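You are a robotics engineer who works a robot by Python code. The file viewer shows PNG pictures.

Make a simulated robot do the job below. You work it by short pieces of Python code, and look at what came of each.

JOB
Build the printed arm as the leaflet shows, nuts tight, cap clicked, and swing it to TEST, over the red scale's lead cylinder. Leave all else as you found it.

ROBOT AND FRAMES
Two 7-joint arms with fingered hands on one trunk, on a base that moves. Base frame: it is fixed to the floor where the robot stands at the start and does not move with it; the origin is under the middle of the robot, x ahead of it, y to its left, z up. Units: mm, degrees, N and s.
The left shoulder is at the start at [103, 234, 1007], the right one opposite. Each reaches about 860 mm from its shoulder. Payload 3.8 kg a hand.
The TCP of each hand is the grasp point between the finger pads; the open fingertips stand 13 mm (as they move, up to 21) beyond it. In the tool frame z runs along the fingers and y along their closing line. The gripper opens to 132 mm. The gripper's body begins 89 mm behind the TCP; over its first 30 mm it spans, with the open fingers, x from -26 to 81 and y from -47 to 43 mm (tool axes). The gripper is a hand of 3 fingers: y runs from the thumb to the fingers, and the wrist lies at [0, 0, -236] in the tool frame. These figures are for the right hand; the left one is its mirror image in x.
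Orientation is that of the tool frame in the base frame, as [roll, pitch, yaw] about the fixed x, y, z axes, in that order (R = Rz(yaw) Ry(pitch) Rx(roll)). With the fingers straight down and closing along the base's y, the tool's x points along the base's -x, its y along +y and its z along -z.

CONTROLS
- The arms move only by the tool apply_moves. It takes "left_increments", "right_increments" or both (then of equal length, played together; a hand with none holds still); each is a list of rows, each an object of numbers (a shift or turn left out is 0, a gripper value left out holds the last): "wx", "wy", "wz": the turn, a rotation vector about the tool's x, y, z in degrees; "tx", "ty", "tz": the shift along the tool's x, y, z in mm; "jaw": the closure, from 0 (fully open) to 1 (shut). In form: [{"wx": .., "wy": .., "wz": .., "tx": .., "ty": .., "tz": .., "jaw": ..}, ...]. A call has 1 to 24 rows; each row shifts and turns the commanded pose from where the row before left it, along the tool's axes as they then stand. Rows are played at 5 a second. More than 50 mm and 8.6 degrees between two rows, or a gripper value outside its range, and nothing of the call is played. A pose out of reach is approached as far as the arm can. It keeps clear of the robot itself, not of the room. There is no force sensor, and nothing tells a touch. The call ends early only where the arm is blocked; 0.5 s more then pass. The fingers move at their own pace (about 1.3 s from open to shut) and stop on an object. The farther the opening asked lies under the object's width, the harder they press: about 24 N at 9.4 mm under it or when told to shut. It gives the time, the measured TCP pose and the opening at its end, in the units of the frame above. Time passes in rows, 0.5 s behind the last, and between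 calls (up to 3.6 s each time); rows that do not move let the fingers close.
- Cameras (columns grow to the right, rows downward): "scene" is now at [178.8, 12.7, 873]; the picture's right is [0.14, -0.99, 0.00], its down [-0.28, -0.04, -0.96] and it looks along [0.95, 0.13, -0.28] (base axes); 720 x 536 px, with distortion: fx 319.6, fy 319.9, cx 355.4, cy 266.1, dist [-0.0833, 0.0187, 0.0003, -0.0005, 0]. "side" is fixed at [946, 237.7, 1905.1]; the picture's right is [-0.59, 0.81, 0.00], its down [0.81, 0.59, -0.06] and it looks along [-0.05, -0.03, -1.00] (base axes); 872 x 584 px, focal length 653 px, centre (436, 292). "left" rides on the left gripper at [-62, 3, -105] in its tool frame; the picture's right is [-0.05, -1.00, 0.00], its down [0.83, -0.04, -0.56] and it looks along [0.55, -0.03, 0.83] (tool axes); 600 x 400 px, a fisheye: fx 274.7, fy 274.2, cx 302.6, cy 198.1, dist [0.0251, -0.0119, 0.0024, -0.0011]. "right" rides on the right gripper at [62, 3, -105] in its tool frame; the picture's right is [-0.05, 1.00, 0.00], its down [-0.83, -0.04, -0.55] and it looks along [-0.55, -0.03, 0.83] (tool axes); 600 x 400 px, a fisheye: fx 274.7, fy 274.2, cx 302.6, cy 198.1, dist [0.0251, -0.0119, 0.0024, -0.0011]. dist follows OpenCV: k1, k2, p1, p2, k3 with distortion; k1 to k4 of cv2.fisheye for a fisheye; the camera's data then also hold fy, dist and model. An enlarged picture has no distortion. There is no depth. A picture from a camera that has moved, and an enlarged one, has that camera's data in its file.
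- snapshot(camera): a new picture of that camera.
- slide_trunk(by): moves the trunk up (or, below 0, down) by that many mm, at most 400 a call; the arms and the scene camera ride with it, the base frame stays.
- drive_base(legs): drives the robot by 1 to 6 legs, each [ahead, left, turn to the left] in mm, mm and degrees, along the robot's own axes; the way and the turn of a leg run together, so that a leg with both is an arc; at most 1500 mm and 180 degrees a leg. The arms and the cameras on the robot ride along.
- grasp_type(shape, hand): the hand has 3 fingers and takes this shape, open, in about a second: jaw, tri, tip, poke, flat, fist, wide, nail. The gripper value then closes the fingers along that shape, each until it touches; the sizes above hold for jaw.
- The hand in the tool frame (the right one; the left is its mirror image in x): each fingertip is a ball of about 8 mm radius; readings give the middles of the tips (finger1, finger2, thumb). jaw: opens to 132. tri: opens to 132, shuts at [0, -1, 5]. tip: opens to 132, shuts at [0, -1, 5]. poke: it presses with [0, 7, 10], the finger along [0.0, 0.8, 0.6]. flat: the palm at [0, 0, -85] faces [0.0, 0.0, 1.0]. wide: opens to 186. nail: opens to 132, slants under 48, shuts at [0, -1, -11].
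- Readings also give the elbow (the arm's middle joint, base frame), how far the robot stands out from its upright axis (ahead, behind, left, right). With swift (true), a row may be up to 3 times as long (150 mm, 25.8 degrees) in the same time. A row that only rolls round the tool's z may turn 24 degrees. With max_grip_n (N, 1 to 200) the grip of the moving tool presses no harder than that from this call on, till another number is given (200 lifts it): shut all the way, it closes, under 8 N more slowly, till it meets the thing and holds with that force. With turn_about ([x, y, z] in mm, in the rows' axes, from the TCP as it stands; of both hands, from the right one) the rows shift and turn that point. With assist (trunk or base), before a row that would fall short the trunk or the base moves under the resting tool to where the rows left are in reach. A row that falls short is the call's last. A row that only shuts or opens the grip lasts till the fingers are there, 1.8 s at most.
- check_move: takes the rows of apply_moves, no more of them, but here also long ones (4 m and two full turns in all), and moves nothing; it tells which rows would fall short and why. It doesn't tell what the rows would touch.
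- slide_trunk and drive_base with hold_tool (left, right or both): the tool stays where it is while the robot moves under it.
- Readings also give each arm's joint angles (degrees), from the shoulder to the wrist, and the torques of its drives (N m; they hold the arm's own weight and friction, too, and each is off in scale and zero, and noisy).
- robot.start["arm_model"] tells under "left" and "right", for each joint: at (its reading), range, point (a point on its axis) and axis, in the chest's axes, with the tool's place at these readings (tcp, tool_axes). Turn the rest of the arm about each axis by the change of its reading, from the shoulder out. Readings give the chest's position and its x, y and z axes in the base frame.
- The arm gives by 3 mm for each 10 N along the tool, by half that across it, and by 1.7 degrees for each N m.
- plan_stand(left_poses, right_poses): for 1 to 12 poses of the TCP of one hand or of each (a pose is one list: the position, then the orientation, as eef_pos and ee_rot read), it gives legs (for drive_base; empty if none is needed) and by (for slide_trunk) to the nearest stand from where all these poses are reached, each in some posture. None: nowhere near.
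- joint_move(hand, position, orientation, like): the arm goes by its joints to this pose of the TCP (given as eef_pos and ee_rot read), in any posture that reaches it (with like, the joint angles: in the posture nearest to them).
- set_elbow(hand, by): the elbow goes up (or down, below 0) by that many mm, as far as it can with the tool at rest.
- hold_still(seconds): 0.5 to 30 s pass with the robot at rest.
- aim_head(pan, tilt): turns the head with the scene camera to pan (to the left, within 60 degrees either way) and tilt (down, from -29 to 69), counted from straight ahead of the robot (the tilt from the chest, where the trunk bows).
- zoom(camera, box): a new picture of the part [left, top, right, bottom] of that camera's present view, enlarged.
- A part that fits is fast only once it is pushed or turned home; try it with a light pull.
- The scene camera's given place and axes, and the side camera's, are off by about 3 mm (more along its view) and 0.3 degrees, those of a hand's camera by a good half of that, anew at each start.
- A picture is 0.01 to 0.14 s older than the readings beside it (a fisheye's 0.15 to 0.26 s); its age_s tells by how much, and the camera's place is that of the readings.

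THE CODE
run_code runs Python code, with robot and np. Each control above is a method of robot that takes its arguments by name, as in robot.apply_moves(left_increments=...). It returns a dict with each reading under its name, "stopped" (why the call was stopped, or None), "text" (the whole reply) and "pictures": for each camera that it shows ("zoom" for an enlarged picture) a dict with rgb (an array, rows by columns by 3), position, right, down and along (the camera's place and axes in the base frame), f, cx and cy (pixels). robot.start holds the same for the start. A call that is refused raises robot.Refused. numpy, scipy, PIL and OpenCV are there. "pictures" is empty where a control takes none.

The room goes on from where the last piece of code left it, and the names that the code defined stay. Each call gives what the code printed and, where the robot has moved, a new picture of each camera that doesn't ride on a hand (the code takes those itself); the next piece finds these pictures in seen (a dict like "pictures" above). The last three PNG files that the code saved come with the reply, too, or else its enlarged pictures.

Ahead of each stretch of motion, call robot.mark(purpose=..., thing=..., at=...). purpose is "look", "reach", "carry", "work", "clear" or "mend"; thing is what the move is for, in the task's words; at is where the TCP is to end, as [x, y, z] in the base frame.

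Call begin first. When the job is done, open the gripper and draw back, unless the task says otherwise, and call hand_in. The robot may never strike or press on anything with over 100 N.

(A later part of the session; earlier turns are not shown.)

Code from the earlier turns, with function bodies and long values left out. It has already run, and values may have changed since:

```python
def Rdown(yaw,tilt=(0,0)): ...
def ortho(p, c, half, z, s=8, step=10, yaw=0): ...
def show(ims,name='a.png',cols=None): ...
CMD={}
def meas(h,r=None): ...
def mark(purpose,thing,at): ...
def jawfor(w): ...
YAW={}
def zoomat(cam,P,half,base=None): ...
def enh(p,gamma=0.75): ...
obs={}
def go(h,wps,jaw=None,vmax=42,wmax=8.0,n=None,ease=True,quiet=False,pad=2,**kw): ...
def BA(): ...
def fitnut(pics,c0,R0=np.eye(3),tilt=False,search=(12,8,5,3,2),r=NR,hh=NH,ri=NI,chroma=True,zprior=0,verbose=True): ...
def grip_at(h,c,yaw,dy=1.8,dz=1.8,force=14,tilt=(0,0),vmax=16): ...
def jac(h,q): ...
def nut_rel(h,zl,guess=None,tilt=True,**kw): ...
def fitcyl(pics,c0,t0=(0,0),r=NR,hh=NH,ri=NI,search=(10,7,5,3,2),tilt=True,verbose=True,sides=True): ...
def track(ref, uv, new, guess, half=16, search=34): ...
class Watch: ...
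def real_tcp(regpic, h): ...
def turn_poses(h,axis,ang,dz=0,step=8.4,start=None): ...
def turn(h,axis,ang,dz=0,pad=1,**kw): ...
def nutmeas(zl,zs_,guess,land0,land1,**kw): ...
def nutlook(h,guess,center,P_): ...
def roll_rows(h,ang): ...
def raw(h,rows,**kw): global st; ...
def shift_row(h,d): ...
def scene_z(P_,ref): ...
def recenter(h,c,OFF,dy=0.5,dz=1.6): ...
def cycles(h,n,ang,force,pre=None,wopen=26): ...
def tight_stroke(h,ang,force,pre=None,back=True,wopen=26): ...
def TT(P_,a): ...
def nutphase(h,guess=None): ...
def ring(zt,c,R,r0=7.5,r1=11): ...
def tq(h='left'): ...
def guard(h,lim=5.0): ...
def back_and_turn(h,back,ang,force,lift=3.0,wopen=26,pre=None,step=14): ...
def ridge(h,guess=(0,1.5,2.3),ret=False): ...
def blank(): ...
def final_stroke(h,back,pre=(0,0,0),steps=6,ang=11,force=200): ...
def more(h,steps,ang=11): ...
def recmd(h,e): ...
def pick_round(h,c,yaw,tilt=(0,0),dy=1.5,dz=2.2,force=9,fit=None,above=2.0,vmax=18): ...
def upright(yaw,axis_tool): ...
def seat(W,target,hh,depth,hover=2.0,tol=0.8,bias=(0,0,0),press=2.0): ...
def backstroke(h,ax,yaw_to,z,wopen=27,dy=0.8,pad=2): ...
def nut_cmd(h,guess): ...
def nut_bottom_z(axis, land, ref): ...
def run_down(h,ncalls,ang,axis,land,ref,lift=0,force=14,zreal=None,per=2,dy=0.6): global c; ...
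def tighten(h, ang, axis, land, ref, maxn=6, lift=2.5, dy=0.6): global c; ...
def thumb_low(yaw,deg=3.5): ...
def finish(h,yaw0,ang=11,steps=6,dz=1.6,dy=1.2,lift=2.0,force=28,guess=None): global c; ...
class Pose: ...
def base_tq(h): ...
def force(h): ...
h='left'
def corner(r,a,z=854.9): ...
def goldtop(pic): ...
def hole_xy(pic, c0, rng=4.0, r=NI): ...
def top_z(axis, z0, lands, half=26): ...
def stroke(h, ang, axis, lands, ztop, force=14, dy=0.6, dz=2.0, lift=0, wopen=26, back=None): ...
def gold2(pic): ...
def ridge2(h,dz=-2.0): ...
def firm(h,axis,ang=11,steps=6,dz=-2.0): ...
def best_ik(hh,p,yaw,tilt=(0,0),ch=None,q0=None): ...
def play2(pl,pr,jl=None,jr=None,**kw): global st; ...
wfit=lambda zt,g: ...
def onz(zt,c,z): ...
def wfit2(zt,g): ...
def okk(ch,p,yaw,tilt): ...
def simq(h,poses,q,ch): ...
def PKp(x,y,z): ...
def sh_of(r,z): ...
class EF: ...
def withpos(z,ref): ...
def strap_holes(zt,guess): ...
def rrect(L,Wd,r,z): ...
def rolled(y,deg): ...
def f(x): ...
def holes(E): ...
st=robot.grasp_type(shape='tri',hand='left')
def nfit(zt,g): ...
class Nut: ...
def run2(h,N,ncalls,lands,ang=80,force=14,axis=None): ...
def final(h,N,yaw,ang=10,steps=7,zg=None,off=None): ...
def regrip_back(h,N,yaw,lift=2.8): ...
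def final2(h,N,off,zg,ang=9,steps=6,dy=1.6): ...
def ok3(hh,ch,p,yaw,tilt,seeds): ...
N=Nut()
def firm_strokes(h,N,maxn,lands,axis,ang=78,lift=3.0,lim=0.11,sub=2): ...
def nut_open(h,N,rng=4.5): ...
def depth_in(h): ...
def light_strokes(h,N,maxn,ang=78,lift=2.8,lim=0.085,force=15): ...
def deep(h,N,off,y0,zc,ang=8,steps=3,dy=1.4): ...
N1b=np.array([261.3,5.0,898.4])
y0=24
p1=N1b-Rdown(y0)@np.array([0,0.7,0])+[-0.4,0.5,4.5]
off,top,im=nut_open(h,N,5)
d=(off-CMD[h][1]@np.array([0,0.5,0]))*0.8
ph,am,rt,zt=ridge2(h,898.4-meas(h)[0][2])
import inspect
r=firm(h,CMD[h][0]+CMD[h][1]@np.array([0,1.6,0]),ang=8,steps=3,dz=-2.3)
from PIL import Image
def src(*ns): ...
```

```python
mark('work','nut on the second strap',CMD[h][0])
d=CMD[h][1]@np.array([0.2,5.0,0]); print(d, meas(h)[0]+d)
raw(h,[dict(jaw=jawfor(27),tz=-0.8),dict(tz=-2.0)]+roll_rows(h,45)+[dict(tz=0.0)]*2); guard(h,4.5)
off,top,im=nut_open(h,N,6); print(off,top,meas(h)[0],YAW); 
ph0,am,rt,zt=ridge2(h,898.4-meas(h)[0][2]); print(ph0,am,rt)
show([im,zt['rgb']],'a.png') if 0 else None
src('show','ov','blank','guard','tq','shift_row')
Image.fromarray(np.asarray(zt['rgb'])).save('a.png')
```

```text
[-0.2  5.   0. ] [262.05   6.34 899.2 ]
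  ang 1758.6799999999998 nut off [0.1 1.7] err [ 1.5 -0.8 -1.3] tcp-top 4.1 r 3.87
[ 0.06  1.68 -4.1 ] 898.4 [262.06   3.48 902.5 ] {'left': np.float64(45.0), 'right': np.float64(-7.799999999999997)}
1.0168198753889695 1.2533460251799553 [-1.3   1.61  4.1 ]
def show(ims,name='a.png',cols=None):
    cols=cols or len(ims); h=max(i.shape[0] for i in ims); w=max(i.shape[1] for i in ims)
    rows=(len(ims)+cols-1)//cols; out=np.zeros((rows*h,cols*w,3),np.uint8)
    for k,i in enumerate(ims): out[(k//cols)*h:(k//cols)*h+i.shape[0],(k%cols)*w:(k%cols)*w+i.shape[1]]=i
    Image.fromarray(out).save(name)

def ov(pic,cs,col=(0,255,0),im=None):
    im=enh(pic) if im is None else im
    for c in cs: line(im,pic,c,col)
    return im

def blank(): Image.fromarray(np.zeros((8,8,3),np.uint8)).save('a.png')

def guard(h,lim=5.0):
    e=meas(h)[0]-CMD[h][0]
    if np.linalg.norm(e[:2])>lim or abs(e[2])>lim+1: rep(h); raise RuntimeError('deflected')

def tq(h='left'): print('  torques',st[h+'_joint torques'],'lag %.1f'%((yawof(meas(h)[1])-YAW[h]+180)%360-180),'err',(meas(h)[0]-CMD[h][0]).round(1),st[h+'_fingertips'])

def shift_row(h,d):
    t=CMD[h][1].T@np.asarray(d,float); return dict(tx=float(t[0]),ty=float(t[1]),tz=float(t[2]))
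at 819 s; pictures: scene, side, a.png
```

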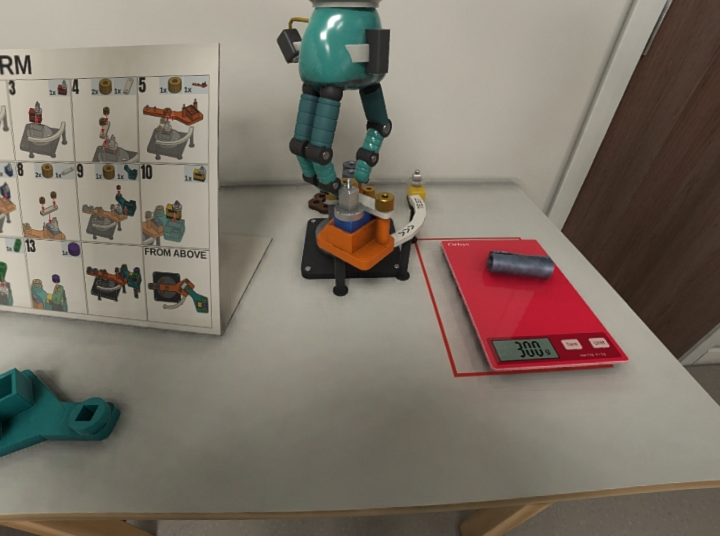

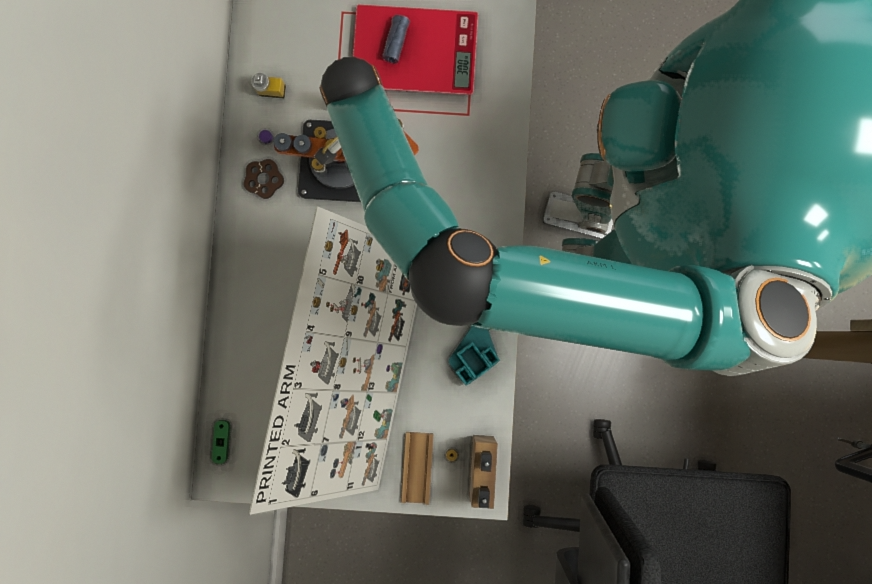

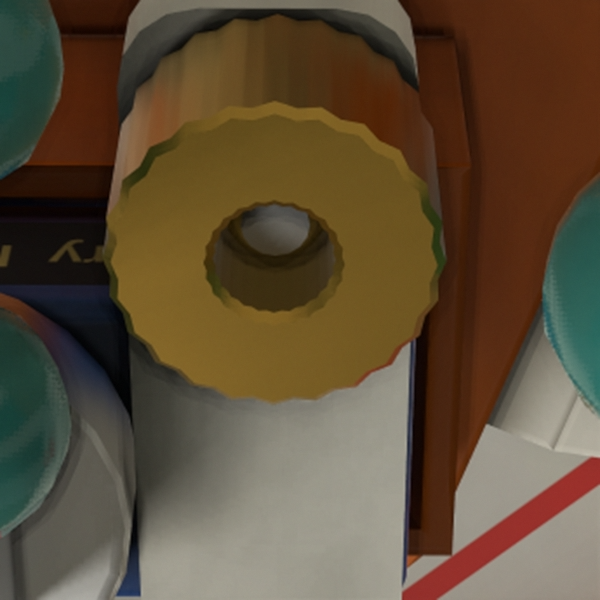

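```python
d=CMD[h][1]@np.array([-1.2,0.7,0]); d[2]=-3.0
raw(h,[shift_row(h,d),dict(tz=0.0),dict(jaw=jawfor(3)),dict(tz=0.0)],max_grip_n=18); tq(h); print(st['left_grip_width'],meas(h)[0])
r=firm(h,CMD[h][0]+CMD[h][1]@np.array([0,1.0,0]),ang=7,steps=4,dz=898.4-meas(h)[0][2]); print(r[:2]); tq(h)
Image.fromarray(r[2]['rgb']).save('a.png')
```

```text
torques [10.88, 3.43, 5.13, -1.48, 0.13, 0.56, 0.03] lag -0.1 err [ 2.6 -1.8 -0.6] [[-12.9, 11.3, 4.8], [11.3, 12.2, 3.6], [0.1, -12.1, 4.0]]
8.0 [263.58   3.82 900.2 ]
  nut in tool [-0.9  3.1  1.8] amp 1.29
  nut turned -0.7 of 7 amp 0.87 tq -0.03 w 7.7 z 900.6 in tool [-0.7  3.4  1.8] err [ 2.5 -1.5 -0.2]
  nut turned 1.3 of 7 amp 1.20 tq 0.01 w 7.7 z 900.0 in tool [-0.   3.1  1.8] err [ 2.6 -1.2 -0.8]
  nut turned 1.7 of 7 amp 1.50 tq -0.2 w 7.6 z 899.3 in tool [-0.5  3.   1.8] err [ 1.9 -2.4 -1.5]
(np.float64(2.3906030367535465), 3)
  torques [11.37, 3.9, 4.64, -2.7, -0.18, 0.66, -0.2] lag 0.4 err [ 1.9 -2.4 -1.5] [[-12.2, 10.9, 4.6], [12.0, 10.4, 4.3], [-0.4, -9.9, 2.5]]
at 823 s; pictures: scene, side, a.png
```

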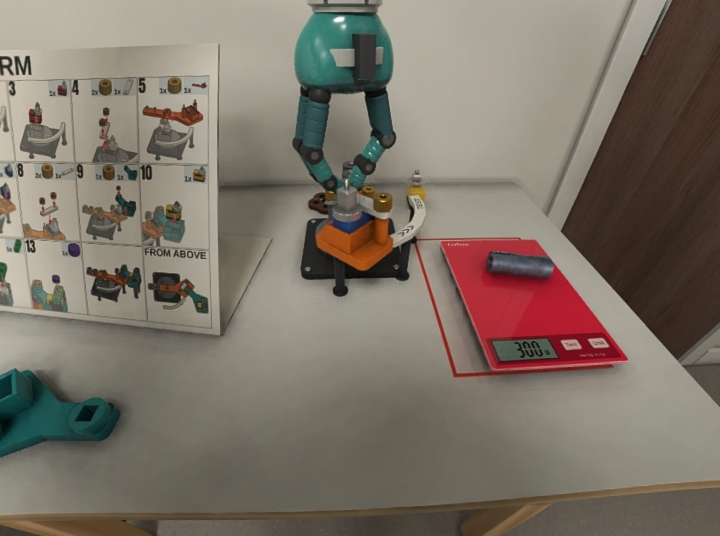

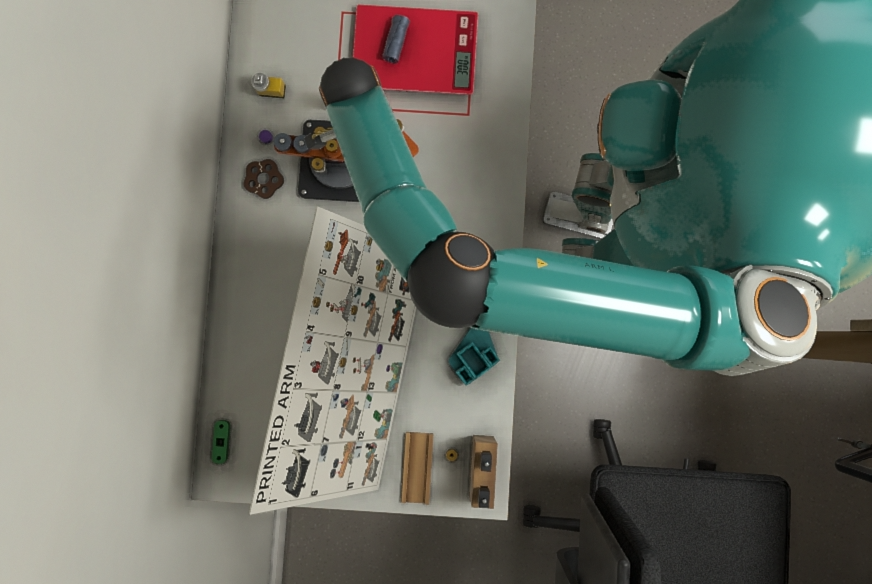

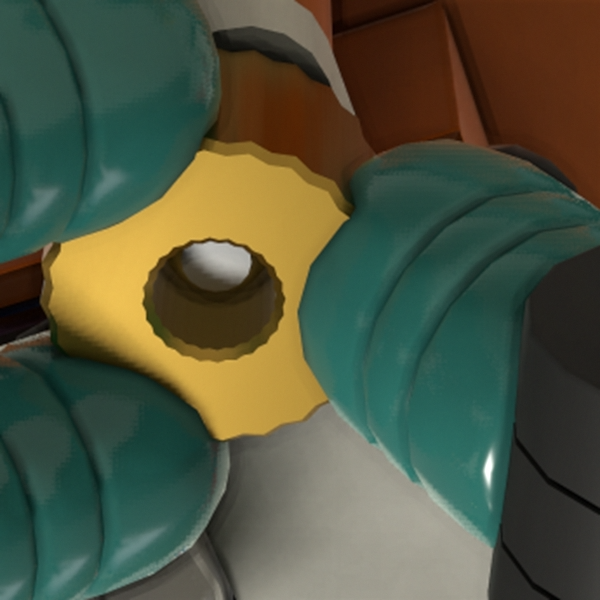

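```python
im=Image.open('/workdir/runs/start0/leaf.png'); print(im.size); im.save('a.png')
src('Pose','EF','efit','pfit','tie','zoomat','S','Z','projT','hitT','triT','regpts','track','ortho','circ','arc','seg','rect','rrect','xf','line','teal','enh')
print(obs.keys())
```

```text
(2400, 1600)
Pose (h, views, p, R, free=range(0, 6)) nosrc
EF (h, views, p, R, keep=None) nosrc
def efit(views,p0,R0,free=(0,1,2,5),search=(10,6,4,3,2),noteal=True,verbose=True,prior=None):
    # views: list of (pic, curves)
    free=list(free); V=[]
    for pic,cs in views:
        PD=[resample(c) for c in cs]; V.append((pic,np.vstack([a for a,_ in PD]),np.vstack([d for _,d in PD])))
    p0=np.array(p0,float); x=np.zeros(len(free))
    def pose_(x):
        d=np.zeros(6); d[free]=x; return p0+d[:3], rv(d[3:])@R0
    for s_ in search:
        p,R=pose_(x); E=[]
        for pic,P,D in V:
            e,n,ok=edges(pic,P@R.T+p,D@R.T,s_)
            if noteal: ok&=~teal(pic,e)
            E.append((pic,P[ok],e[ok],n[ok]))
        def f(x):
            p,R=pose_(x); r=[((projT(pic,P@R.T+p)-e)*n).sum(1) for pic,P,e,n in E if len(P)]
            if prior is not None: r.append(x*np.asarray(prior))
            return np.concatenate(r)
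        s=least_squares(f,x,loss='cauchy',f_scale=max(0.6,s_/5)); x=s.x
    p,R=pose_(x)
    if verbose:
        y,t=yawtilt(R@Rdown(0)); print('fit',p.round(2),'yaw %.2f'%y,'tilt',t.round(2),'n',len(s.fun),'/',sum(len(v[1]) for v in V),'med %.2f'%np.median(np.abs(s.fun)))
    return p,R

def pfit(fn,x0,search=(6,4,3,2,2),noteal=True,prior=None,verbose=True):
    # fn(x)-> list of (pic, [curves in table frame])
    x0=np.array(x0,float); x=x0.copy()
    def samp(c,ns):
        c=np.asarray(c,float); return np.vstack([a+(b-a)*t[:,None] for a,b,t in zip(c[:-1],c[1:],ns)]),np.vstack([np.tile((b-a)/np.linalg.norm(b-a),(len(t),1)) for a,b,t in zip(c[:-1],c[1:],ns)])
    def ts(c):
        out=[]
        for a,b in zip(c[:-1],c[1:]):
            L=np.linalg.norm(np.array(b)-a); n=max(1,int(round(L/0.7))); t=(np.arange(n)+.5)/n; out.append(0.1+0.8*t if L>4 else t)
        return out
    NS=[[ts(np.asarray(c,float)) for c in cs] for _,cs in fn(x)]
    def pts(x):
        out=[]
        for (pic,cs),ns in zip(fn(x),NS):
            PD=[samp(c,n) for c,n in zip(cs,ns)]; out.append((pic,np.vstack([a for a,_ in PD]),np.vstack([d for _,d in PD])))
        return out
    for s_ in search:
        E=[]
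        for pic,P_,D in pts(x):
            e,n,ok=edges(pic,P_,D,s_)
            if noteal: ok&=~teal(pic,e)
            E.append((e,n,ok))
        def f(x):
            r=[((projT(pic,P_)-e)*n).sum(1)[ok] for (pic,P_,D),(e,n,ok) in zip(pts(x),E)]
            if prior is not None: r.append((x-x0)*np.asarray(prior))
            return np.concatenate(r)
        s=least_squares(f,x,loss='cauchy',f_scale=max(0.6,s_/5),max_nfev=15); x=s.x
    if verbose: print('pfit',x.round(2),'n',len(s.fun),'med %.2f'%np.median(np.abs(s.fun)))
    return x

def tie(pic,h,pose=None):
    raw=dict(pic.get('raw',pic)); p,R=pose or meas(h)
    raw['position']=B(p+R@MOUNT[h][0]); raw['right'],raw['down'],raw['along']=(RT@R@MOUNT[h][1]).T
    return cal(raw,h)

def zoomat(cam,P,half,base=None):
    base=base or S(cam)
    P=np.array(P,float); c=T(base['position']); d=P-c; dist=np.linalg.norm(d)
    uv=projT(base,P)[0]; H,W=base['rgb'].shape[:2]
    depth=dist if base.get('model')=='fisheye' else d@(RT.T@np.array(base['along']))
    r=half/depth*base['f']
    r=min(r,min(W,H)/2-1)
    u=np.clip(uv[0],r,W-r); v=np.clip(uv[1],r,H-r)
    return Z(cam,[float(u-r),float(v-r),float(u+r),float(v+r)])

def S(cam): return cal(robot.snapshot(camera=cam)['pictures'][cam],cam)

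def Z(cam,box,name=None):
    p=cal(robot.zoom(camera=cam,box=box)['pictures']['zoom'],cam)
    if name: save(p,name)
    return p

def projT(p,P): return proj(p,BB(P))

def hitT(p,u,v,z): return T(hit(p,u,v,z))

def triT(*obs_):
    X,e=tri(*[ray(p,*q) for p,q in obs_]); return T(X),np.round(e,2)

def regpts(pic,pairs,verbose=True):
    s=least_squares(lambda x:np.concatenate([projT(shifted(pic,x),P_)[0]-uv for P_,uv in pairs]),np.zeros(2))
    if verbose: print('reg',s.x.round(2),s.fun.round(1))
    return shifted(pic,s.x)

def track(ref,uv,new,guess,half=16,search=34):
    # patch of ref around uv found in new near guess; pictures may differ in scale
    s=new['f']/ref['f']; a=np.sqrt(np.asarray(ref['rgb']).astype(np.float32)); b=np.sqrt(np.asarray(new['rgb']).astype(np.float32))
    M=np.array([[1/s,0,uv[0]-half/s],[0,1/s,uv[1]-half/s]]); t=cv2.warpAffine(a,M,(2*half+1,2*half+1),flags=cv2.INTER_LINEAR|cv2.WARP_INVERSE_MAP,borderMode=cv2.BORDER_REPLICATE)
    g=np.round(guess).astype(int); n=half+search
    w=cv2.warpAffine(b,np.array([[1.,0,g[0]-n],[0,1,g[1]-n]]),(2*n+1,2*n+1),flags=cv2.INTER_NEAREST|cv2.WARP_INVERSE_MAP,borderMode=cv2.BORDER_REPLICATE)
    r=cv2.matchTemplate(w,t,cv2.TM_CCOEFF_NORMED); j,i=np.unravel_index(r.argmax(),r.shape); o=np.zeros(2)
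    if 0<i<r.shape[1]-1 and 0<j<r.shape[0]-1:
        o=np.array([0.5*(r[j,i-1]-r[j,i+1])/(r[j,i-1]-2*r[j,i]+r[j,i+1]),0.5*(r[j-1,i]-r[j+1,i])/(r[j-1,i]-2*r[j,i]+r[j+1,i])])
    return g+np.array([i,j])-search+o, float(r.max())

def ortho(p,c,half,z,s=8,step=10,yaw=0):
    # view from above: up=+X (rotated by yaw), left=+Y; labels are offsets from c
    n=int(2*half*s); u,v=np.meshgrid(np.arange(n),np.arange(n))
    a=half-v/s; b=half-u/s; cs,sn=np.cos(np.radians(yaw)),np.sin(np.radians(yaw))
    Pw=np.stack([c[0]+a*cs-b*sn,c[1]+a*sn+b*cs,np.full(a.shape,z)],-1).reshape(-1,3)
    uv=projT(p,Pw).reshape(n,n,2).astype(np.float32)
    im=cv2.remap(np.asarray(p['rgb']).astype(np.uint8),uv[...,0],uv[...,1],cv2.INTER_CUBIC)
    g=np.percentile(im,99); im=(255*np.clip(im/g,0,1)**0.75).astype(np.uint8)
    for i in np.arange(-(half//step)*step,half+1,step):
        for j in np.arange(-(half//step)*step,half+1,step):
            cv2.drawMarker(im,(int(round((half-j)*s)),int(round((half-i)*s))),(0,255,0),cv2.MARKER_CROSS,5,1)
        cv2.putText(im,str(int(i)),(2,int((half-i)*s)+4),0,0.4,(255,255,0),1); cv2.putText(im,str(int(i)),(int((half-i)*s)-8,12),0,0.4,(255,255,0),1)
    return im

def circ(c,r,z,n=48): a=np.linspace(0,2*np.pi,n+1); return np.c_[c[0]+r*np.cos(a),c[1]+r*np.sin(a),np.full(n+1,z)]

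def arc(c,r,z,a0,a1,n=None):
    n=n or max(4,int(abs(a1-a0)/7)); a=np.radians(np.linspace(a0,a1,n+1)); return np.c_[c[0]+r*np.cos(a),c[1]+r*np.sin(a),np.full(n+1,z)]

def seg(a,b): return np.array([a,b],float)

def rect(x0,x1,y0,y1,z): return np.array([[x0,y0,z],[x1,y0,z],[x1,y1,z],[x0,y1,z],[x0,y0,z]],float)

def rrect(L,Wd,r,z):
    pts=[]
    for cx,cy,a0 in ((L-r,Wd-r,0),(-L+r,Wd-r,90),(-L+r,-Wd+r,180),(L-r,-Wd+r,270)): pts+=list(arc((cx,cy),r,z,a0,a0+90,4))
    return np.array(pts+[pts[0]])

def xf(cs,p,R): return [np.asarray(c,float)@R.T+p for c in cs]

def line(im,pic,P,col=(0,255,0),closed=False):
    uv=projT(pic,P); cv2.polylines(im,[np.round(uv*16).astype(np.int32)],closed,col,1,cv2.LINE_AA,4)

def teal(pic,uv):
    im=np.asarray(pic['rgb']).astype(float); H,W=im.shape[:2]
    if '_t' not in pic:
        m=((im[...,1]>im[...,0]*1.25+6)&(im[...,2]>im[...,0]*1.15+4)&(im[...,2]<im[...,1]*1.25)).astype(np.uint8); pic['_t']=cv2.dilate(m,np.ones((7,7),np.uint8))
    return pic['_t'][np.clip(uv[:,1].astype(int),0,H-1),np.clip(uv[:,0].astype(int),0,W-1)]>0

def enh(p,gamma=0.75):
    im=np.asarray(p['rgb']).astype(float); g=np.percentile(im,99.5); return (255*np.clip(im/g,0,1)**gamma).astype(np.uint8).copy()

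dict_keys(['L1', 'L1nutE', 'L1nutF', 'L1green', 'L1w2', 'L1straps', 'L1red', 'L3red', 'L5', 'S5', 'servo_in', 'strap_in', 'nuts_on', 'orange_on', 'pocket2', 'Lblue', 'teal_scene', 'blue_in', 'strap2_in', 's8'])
at 823 s; pictures: none, as the robot has not moved
```

```python
im=Image.open('/workdir/runs/start0/leaf.png'); im.resize((1800,1200)).save('a.png')
print(obs['Lblue'].keys() if isinstance(obs['Lblue'],dict) else type(obs['Lblue']))
o=obs['Lblue']
show([enh(o['teal']),enh(o['fing']),enh(o['nutD'])],'b.png')
print(type(obs['teal_scene']))
Image.fromarray(enh(obs['teal_scene'])).save('c.png')
```

```text
dict_keys(['full', 'srv', 'nutD', 'fing', 'teal', 'pose'])
<class 'dict'>
at 823 s; pictures: a.png, b.png, c.png
```

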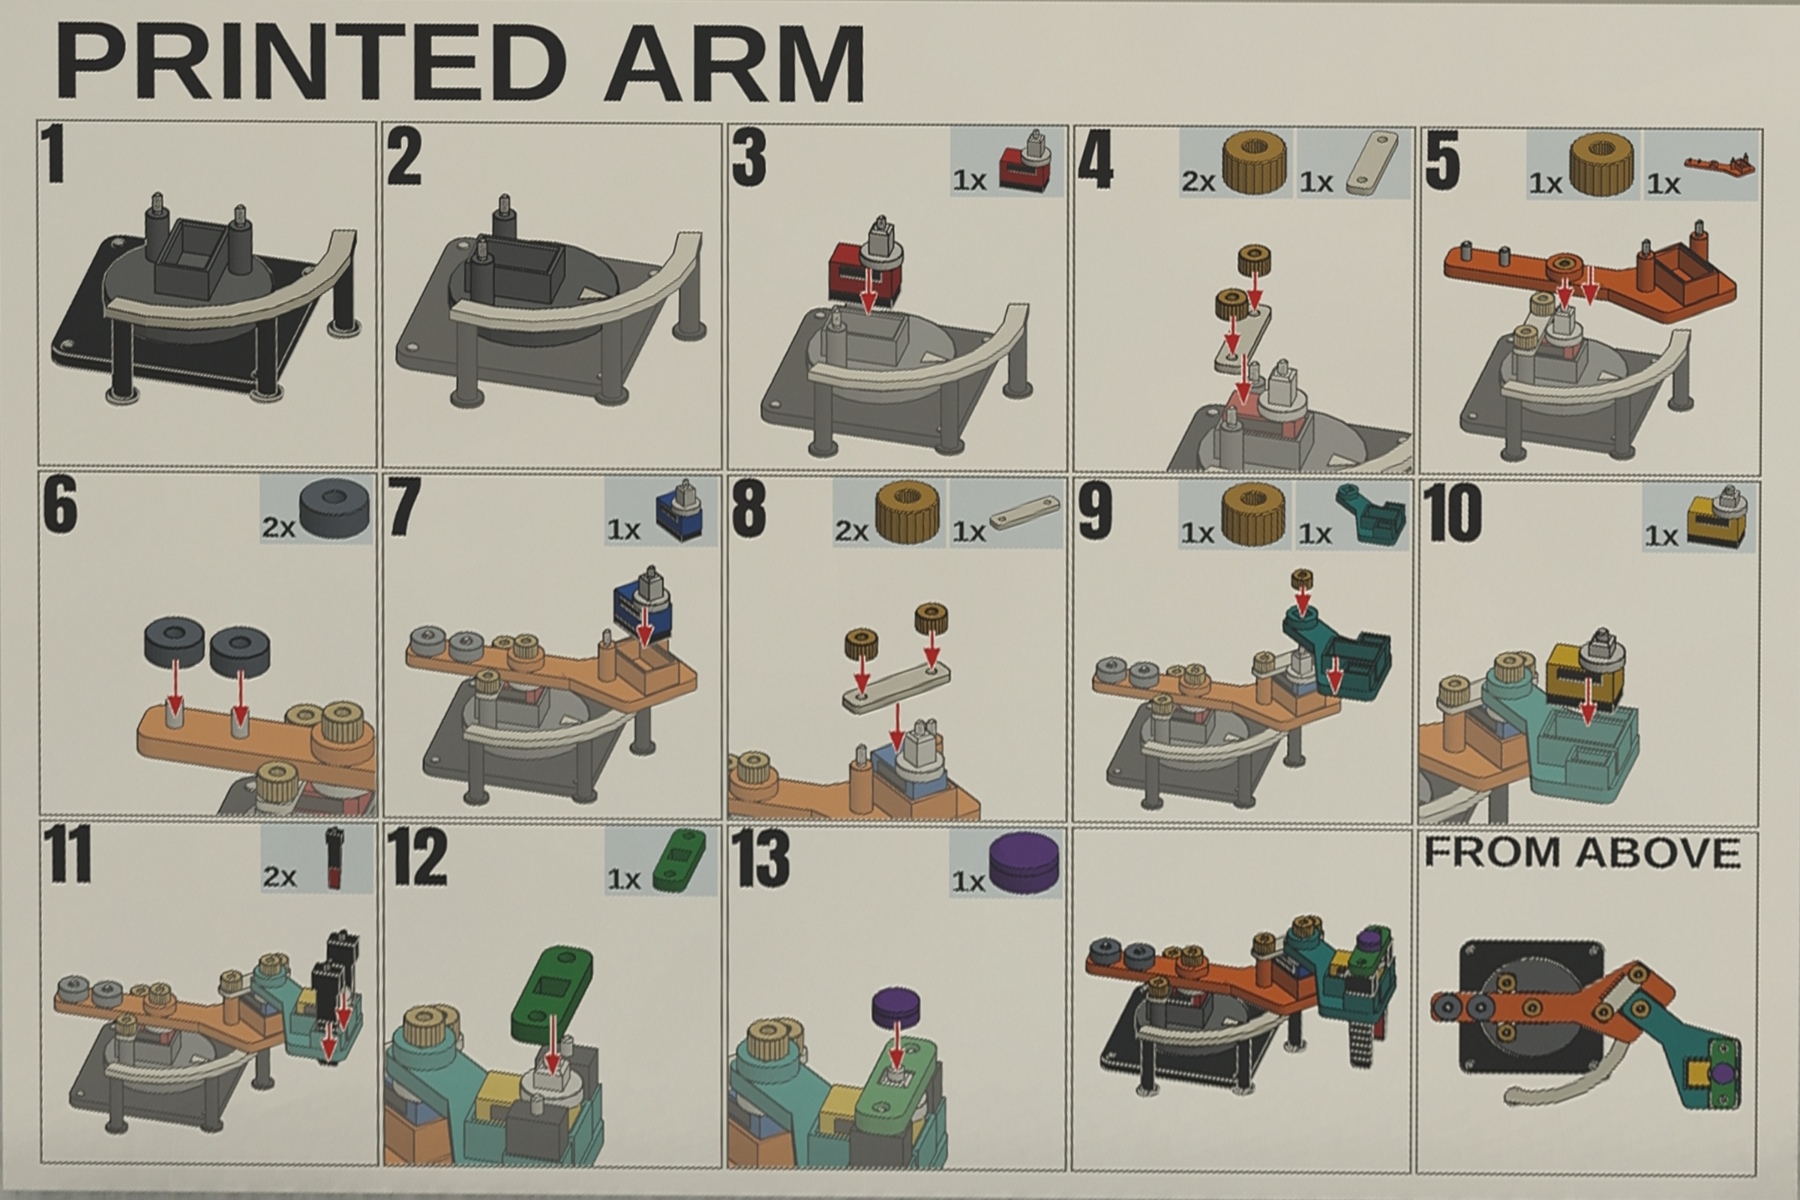

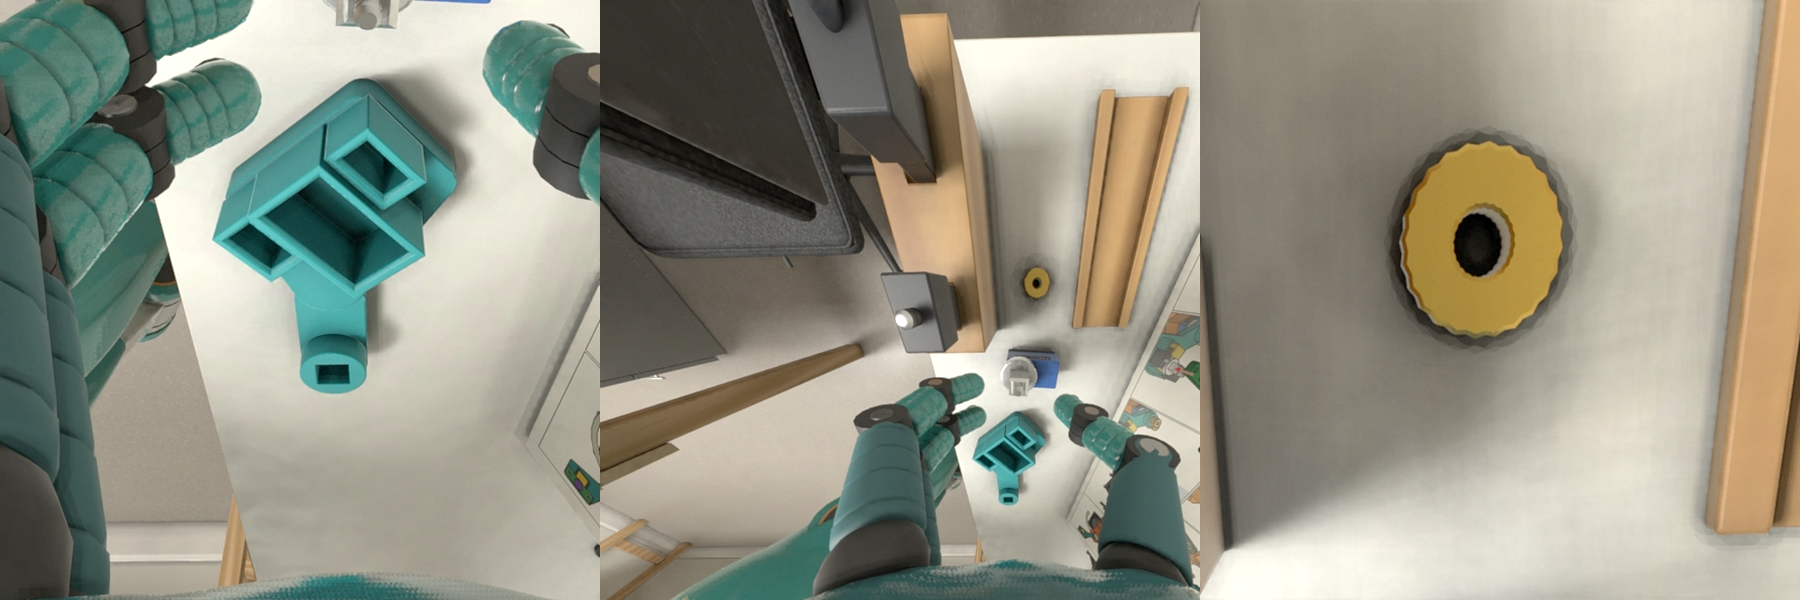

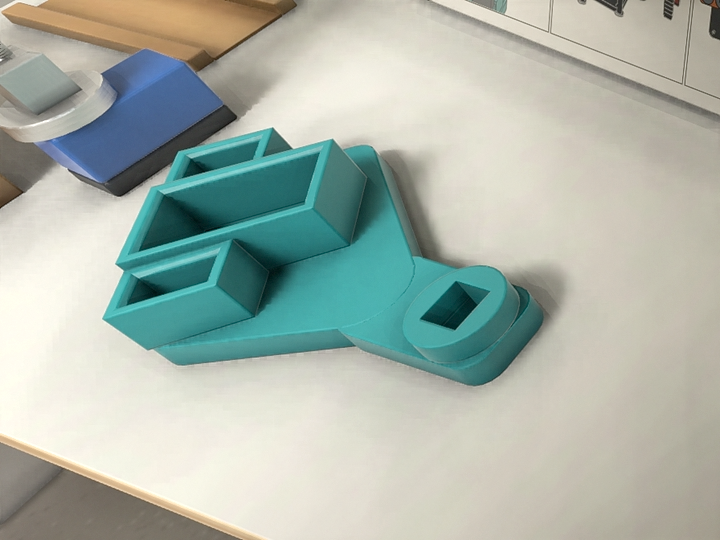

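```python
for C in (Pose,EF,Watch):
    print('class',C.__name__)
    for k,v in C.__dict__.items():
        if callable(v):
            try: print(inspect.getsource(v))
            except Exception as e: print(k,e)
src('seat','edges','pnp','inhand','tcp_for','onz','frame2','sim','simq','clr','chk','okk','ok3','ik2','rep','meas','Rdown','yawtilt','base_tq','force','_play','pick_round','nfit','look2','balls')
sc=zoomat('scene',[68,285,775],85); sd=zoomat('side',[68,290,775],90); sb=zoomat('scene',[226,2,895],40)
show([enh(sc),enh(sd),enh(sb)],'a.png')
```

```text
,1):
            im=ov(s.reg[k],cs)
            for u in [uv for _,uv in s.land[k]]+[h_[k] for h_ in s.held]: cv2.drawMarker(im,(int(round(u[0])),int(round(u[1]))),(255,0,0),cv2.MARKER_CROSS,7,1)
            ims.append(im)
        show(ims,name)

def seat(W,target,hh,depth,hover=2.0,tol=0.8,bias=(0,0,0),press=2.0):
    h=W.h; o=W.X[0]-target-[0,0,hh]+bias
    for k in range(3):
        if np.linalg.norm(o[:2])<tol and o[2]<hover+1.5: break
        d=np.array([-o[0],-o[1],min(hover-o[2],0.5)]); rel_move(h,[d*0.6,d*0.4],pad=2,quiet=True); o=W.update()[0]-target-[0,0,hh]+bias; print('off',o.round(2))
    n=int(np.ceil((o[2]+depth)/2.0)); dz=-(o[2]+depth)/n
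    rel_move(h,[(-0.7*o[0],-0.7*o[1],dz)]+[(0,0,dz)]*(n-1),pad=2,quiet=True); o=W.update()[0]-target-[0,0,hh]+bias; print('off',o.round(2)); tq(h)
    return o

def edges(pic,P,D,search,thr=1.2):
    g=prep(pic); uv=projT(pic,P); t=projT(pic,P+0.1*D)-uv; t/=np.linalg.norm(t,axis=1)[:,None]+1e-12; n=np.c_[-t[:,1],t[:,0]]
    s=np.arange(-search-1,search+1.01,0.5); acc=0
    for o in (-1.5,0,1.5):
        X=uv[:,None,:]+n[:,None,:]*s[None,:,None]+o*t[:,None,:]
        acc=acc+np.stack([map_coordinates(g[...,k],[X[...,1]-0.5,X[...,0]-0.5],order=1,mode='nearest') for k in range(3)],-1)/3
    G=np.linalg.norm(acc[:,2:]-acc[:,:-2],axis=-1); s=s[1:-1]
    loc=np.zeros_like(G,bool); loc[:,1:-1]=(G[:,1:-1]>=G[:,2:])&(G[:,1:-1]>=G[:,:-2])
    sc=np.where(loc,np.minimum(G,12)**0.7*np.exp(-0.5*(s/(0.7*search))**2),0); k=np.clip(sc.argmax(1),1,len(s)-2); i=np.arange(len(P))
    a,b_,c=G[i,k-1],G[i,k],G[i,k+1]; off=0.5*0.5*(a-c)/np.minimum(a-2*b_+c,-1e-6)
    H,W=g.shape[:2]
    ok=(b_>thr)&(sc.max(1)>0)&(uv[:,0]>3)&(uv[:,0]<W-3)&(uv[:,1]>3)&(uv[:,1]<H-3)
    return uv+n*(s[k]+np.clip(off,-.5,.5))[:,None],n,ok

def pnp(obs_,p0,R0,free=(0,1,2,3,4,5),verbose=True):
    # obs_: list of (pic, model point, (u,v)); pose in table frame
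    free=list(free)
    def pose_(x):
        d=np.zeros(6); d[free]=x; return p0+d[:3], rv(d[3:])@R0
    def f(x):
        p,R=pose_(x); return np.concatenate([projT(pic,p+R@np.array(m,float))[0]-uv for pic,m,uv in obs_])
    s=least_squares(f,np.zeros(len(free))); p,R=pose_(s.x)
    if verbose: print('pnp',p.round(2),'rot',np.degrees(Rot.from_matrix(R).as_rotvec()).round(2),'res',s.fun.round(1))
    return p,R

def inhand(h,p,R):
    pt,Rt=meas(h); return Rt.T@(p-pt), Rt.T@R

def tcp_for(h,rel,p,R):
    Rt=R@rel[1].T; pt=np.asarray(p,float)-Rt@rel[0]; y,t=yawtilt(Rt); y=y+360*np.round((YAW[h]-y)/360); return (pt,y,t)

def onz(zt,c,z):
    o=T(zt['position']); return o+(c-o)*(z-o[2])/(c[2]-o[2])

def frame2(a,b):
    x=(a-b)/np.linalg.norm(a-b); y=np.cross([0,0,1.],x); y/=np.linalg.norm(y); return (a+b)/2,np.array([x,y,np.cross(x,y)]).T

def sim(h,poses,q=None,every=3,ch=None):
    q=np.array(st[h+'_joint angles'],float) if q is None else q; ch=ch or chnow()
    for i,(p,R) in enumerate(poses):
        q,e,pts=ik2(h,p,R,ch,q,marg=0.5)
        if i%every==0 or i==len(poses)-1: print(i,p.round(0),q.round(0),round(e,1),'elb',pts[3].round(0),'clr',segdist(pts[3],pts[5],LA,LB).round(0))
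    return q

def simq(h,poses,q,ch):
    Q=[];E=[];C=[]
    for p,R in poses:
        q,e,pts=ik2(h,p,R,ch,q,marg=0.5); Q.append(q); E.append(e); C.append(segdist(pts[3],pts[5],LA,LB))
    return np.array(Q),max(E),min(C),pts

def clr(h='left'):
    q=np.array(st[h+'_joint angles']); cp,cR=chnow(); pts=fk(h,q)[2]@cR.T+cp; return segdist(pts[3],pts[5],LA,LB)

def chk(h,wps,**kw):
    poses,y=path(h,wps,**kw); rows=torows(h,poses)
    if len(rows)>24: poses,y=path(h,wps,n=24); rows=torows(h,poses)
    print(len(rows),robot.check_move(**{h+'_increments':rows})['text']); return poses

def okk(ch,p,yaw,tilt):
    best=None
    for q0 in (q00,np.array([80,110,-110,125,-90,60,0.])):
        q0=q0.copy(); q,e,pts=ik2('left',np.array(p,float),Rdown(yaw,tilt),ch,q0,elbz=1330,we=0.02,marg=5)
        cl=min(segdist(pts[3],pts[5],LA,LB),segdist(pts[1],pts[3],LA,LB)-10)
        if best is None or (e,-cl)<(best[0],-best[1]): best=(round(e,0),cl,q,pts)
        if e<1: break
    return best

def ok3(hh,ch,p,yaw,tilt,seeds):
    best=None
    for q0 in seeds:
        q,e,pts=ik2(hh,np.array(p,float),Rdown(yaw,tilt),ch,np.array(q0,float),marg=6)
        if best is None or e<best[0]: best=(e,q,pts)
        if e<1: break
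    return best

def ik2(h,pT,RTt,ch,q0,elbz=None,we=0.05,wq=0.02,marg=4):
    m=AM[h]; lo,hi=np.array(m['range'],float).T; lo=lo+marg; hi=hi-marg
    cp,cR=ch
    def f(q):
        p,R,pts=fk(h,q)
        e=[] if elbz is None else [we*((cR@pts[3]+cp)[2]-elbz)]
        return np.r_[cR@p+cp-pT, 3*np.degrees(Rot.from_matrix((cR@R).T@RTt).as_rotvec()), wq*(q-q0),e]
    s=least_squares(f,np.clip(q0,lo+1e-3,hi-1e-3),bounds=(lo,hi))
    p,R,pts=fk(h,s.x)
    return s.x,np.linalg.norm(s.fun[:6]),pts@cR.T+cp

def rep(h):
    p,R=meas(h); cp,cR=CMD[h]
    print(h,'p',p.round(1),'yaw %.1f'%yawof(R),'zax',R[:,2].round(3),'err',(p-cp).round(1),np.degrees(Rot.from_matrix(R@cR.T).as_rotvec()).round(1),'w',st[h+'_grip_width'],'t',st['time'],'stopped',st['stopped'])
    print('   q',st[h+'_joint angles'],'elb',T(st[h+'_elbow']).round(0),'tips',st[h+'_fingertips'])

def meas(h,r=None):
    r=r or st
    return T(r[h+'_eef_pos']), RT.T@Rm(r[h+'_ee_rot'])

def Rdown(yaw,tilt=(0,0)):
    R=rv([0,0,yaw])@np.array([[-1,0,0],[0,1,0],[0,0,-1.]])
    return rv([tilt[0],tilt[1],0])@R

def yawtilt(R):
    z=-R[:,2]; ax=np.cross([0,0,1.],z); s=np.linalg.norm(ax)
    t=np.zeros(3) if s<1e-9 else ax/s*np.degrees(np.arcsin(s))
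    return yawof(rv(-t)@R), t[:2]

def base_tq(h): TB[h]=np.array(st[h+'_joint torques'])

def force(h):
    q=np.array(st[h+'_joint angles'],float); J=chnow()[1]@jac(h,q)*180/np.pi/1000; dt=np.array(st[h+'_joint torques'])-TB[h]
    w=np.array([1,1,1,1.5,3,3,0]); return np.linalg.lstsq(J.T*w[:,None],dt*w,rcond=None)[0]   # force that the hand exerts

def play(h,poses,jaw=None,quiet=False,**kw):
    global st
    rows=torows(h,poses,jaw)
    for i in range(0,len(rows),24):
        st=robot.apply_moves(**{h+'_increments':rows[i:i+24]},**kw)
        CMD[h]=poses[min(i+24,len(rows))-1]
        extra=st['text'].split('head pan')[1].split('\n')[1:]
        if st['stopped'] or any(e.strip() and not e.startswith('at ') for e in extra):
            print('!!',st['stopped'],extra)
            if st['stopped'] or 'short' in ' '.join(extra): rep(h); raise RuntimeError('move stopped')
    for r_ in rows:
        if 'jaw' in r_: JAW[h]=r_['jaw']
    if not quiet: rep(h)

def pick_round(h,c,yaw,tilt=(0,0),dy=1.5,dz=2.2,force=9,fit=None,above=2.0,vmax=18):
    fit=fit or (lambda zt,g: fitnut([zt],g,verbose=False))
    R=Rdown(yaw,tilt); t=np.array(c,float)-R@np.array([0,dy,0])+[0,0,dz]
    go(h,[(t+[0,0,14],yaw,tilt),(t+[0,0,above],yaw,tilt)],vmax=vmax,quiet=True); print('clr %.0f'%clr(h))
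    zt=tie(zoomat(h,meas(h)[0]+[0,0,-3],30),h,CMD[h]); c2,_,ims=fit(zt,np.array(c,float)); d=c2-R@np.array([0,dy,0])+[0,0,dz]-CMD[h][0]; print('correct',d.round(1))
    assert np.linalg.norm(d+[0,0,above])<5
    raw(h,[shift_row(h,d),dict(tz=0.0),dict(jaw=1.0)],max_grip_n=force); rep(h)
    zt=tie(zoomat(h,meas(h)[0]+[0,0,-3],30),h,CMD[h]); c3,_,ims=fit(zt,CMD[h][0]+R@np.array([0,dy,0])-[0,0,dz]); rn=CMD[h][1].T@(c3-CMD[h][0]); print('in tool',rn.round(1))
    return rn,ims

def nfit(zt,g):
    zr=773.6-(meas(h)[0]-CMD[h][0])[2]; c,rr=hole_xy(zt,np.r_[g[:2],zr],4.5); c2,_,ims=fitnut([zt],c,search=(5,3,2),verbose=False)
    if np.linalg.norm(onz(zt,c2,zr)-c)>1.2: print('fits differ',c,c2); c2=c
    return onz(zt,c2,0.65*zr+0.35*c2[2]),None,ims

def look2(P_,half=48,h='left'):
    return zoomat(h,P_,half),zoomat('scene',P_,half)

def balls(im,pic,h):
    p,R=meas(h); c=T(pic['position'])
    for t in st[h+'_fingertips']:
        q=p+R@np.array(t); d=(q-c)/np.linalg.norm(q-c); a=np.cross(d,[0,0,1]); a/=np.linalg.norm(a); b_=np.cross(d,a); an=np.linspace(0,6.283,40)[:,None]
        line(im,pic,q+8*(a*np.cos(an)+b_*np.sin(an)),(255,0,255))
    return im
at 823 s; pictures: none, as the robot has not moved
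```

```python
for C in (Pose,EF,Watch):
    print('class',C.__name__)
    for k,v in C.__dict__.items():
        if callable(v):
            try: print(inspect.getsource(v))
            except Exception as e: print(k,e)
show([enh(sc),enh(sb)],'a.png'); show([enh(sd)],'b.png')
```

```text
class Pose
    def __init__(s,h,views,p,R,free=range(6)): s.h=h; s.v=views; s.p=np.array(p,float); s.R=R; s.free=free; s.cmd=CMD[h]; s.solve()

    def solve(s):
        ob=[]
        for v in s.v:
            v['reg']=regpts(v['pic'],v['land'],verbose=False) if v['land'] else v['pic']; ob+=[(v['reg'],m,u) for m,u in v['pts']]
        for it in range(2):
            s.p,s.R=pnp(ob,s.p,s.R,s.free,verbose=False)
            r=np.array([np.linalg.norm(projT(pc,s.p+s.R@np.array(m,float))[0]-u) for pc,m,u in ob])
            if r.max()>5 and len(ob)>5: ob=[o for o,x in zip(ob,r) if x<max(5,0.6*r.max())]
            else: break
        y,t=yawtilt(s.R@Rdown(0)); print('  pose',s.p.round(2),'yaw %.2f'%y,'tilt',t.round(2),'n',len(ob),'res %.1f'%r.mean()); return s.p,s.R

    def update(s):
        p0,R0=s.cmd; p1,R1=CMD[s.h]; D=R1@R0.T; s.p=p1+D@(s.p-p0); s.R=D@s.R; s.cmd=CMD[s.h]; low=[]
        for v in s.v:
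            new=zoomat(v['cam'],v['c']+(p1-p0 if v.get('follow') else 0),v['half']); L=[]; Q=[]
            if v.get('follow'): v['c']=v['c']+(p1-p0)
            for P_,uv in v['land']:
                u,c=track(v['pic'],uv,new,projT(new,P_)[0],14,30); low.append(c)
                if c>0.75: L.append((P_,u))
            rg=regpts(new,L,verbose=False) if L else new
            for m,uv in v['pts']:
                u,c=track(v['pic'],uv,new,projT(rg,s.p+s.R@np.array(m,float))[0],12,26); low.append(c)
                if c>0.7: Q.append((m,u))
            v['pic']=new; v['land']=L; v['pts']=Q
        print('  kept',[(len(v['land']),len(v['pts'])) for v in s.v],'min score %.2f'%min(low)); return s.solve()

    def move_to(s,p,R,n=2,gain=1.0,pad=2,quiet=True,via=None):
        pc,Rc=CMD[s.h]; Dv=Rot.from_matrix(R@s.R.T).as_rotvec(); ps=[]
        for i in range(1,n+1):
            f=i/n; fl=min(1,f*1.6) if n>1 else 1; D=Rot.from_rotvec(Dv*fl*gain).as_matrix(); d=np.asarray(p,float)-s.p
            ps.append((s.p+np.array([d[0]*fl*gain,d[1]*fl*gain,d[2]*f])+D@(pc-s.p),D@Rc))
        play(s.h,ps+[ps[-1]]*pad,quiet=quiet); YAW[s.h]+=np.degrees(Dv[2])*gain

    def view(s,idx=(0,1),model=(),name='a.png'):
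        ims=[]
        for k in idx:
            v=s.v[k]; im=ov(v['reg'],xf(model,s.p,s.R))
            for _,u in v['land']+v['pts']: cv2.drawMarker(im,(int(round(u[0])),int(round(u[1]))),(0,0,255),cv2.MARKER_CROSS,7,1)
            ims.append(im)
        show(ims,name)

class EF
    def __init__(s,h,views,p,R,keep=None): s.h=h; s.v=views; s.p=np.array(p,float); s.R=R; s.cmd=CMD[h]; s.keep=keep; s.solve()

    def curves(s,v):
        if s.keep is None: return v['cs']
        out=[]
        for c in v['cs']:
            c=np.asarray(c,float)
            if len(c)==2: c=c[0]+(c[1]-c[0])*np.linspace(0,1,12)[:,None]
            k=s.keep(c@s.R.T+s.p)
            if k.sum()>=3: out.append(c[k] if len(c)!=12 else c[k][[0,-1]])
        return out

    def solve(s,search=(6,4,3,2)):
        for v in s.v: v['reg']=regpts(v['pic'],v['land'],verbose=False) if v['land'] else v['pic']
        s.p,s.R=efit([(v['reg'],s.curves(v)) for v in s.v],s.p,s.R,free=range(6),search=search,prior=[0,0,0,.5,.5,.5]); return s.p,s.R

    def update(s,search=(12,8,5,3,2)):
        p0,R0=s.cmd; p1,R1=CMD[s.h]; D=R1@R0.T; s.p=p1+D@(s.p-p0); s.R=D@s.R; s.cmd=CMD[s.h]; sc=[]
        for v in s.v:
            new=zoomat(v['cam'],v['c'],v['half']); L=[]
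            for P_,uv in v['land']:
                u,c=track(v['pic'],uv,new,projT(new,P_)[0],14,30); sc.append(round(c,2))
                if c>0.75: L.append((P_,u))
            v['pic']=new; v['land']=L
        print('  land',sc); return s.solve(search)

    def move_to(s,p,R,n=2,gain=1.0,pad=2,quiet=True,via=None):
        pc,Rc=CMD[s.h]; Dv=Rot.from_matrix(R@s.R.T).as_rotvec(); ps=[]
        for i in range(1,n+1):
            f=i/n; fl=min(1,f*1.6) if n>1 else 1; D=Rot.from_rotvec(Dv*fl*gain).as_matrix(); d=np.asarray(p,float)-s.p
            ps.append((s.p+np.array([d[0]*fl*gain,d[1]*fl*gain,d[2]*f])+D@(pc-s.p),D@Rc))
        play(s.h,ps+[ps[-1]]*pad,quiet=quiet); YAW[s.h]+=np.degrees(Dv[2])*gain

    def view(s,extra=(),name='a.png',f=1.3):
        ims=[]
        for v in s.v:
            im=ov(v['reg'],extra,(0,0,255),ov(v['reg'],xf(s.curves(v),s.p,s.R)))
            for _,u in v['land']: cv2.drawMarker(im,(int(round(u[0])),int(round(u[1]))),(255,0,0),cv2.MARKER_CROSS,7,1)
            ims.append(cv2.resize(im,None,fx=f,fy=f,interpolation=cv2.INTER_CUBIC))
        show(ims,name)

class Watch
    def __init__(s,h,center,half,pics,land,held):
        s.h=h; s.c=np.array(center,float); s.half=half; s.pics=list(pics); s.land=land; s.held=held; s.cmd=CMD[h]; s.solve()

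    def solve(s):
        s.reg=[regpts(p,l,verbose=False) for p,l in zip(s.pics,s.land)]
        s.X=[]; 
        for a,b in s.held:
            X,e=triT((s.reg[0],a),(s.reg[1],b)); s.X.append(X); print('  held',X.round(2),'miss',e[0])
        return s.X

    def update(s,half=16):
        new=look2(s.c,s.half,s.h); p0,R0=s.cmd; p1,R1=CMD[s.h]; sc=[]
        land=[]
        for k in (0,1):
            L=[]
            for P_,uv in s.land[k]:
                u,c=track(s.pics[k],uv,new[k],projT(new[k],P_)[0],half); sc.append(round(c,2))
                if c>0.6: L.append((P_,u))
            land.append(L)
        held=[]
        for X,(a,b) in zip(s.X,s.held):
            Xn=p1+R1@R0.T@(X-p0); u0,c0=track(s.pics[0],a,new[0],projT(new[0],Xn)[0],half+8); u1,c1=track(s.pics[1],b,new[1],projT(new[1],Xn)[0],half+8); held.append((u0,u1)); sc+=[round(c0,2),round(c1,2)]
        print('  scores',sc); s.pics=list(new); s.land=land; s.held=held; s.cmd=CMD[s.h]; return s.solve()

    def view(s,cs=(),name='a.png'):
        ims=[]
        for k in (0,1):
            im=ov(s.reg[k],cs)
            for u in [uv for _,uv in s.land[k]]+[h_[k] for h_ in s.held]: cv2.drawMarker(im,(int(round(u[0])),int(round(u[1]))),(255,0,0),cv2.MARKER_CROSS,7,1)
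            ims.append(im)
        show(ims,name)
at 823 s; pictures: a.png, b.png
```

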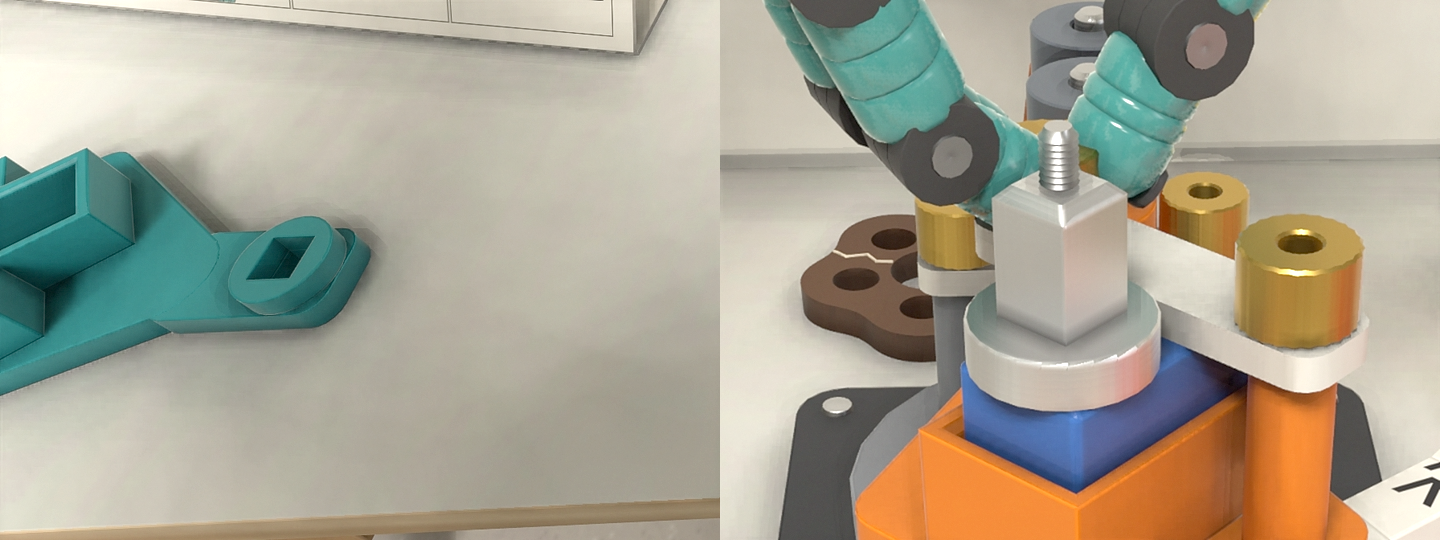

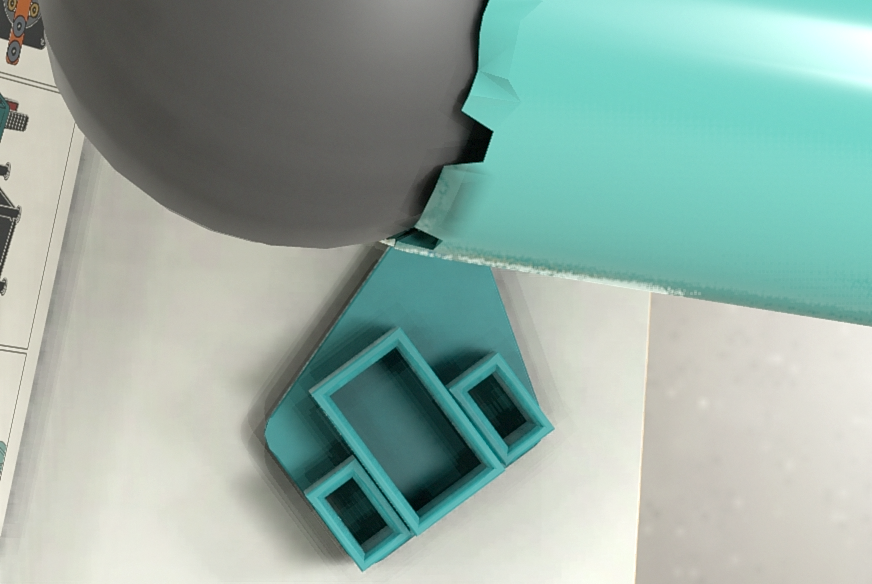

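```python
o=obs['Lblue']
ims=[ortho(o['teal'],[68,300],85,772.7,s=3.8,step=20,yaw=88),ortho(obs['teal_scene'],[68,300],85,772.7,s=3.8,step=20,yaw=88),ortho(sd,[68,300],85,792,s=3.8,step=20,yaw=88)]
show(ims,'a.png')
show([ortho(sc,[68,245],32,782,s=10,step=10,yaw=88),ortho(obs['teal_scene'],[68,245],32,782,s=10,step=10,yaw=88),ortho(o['teal'],[68,245],32,782,s=10,step=10,yaw=88)],'b.png')
```

```text
at 823 s; pictures: a.png, b.png
```

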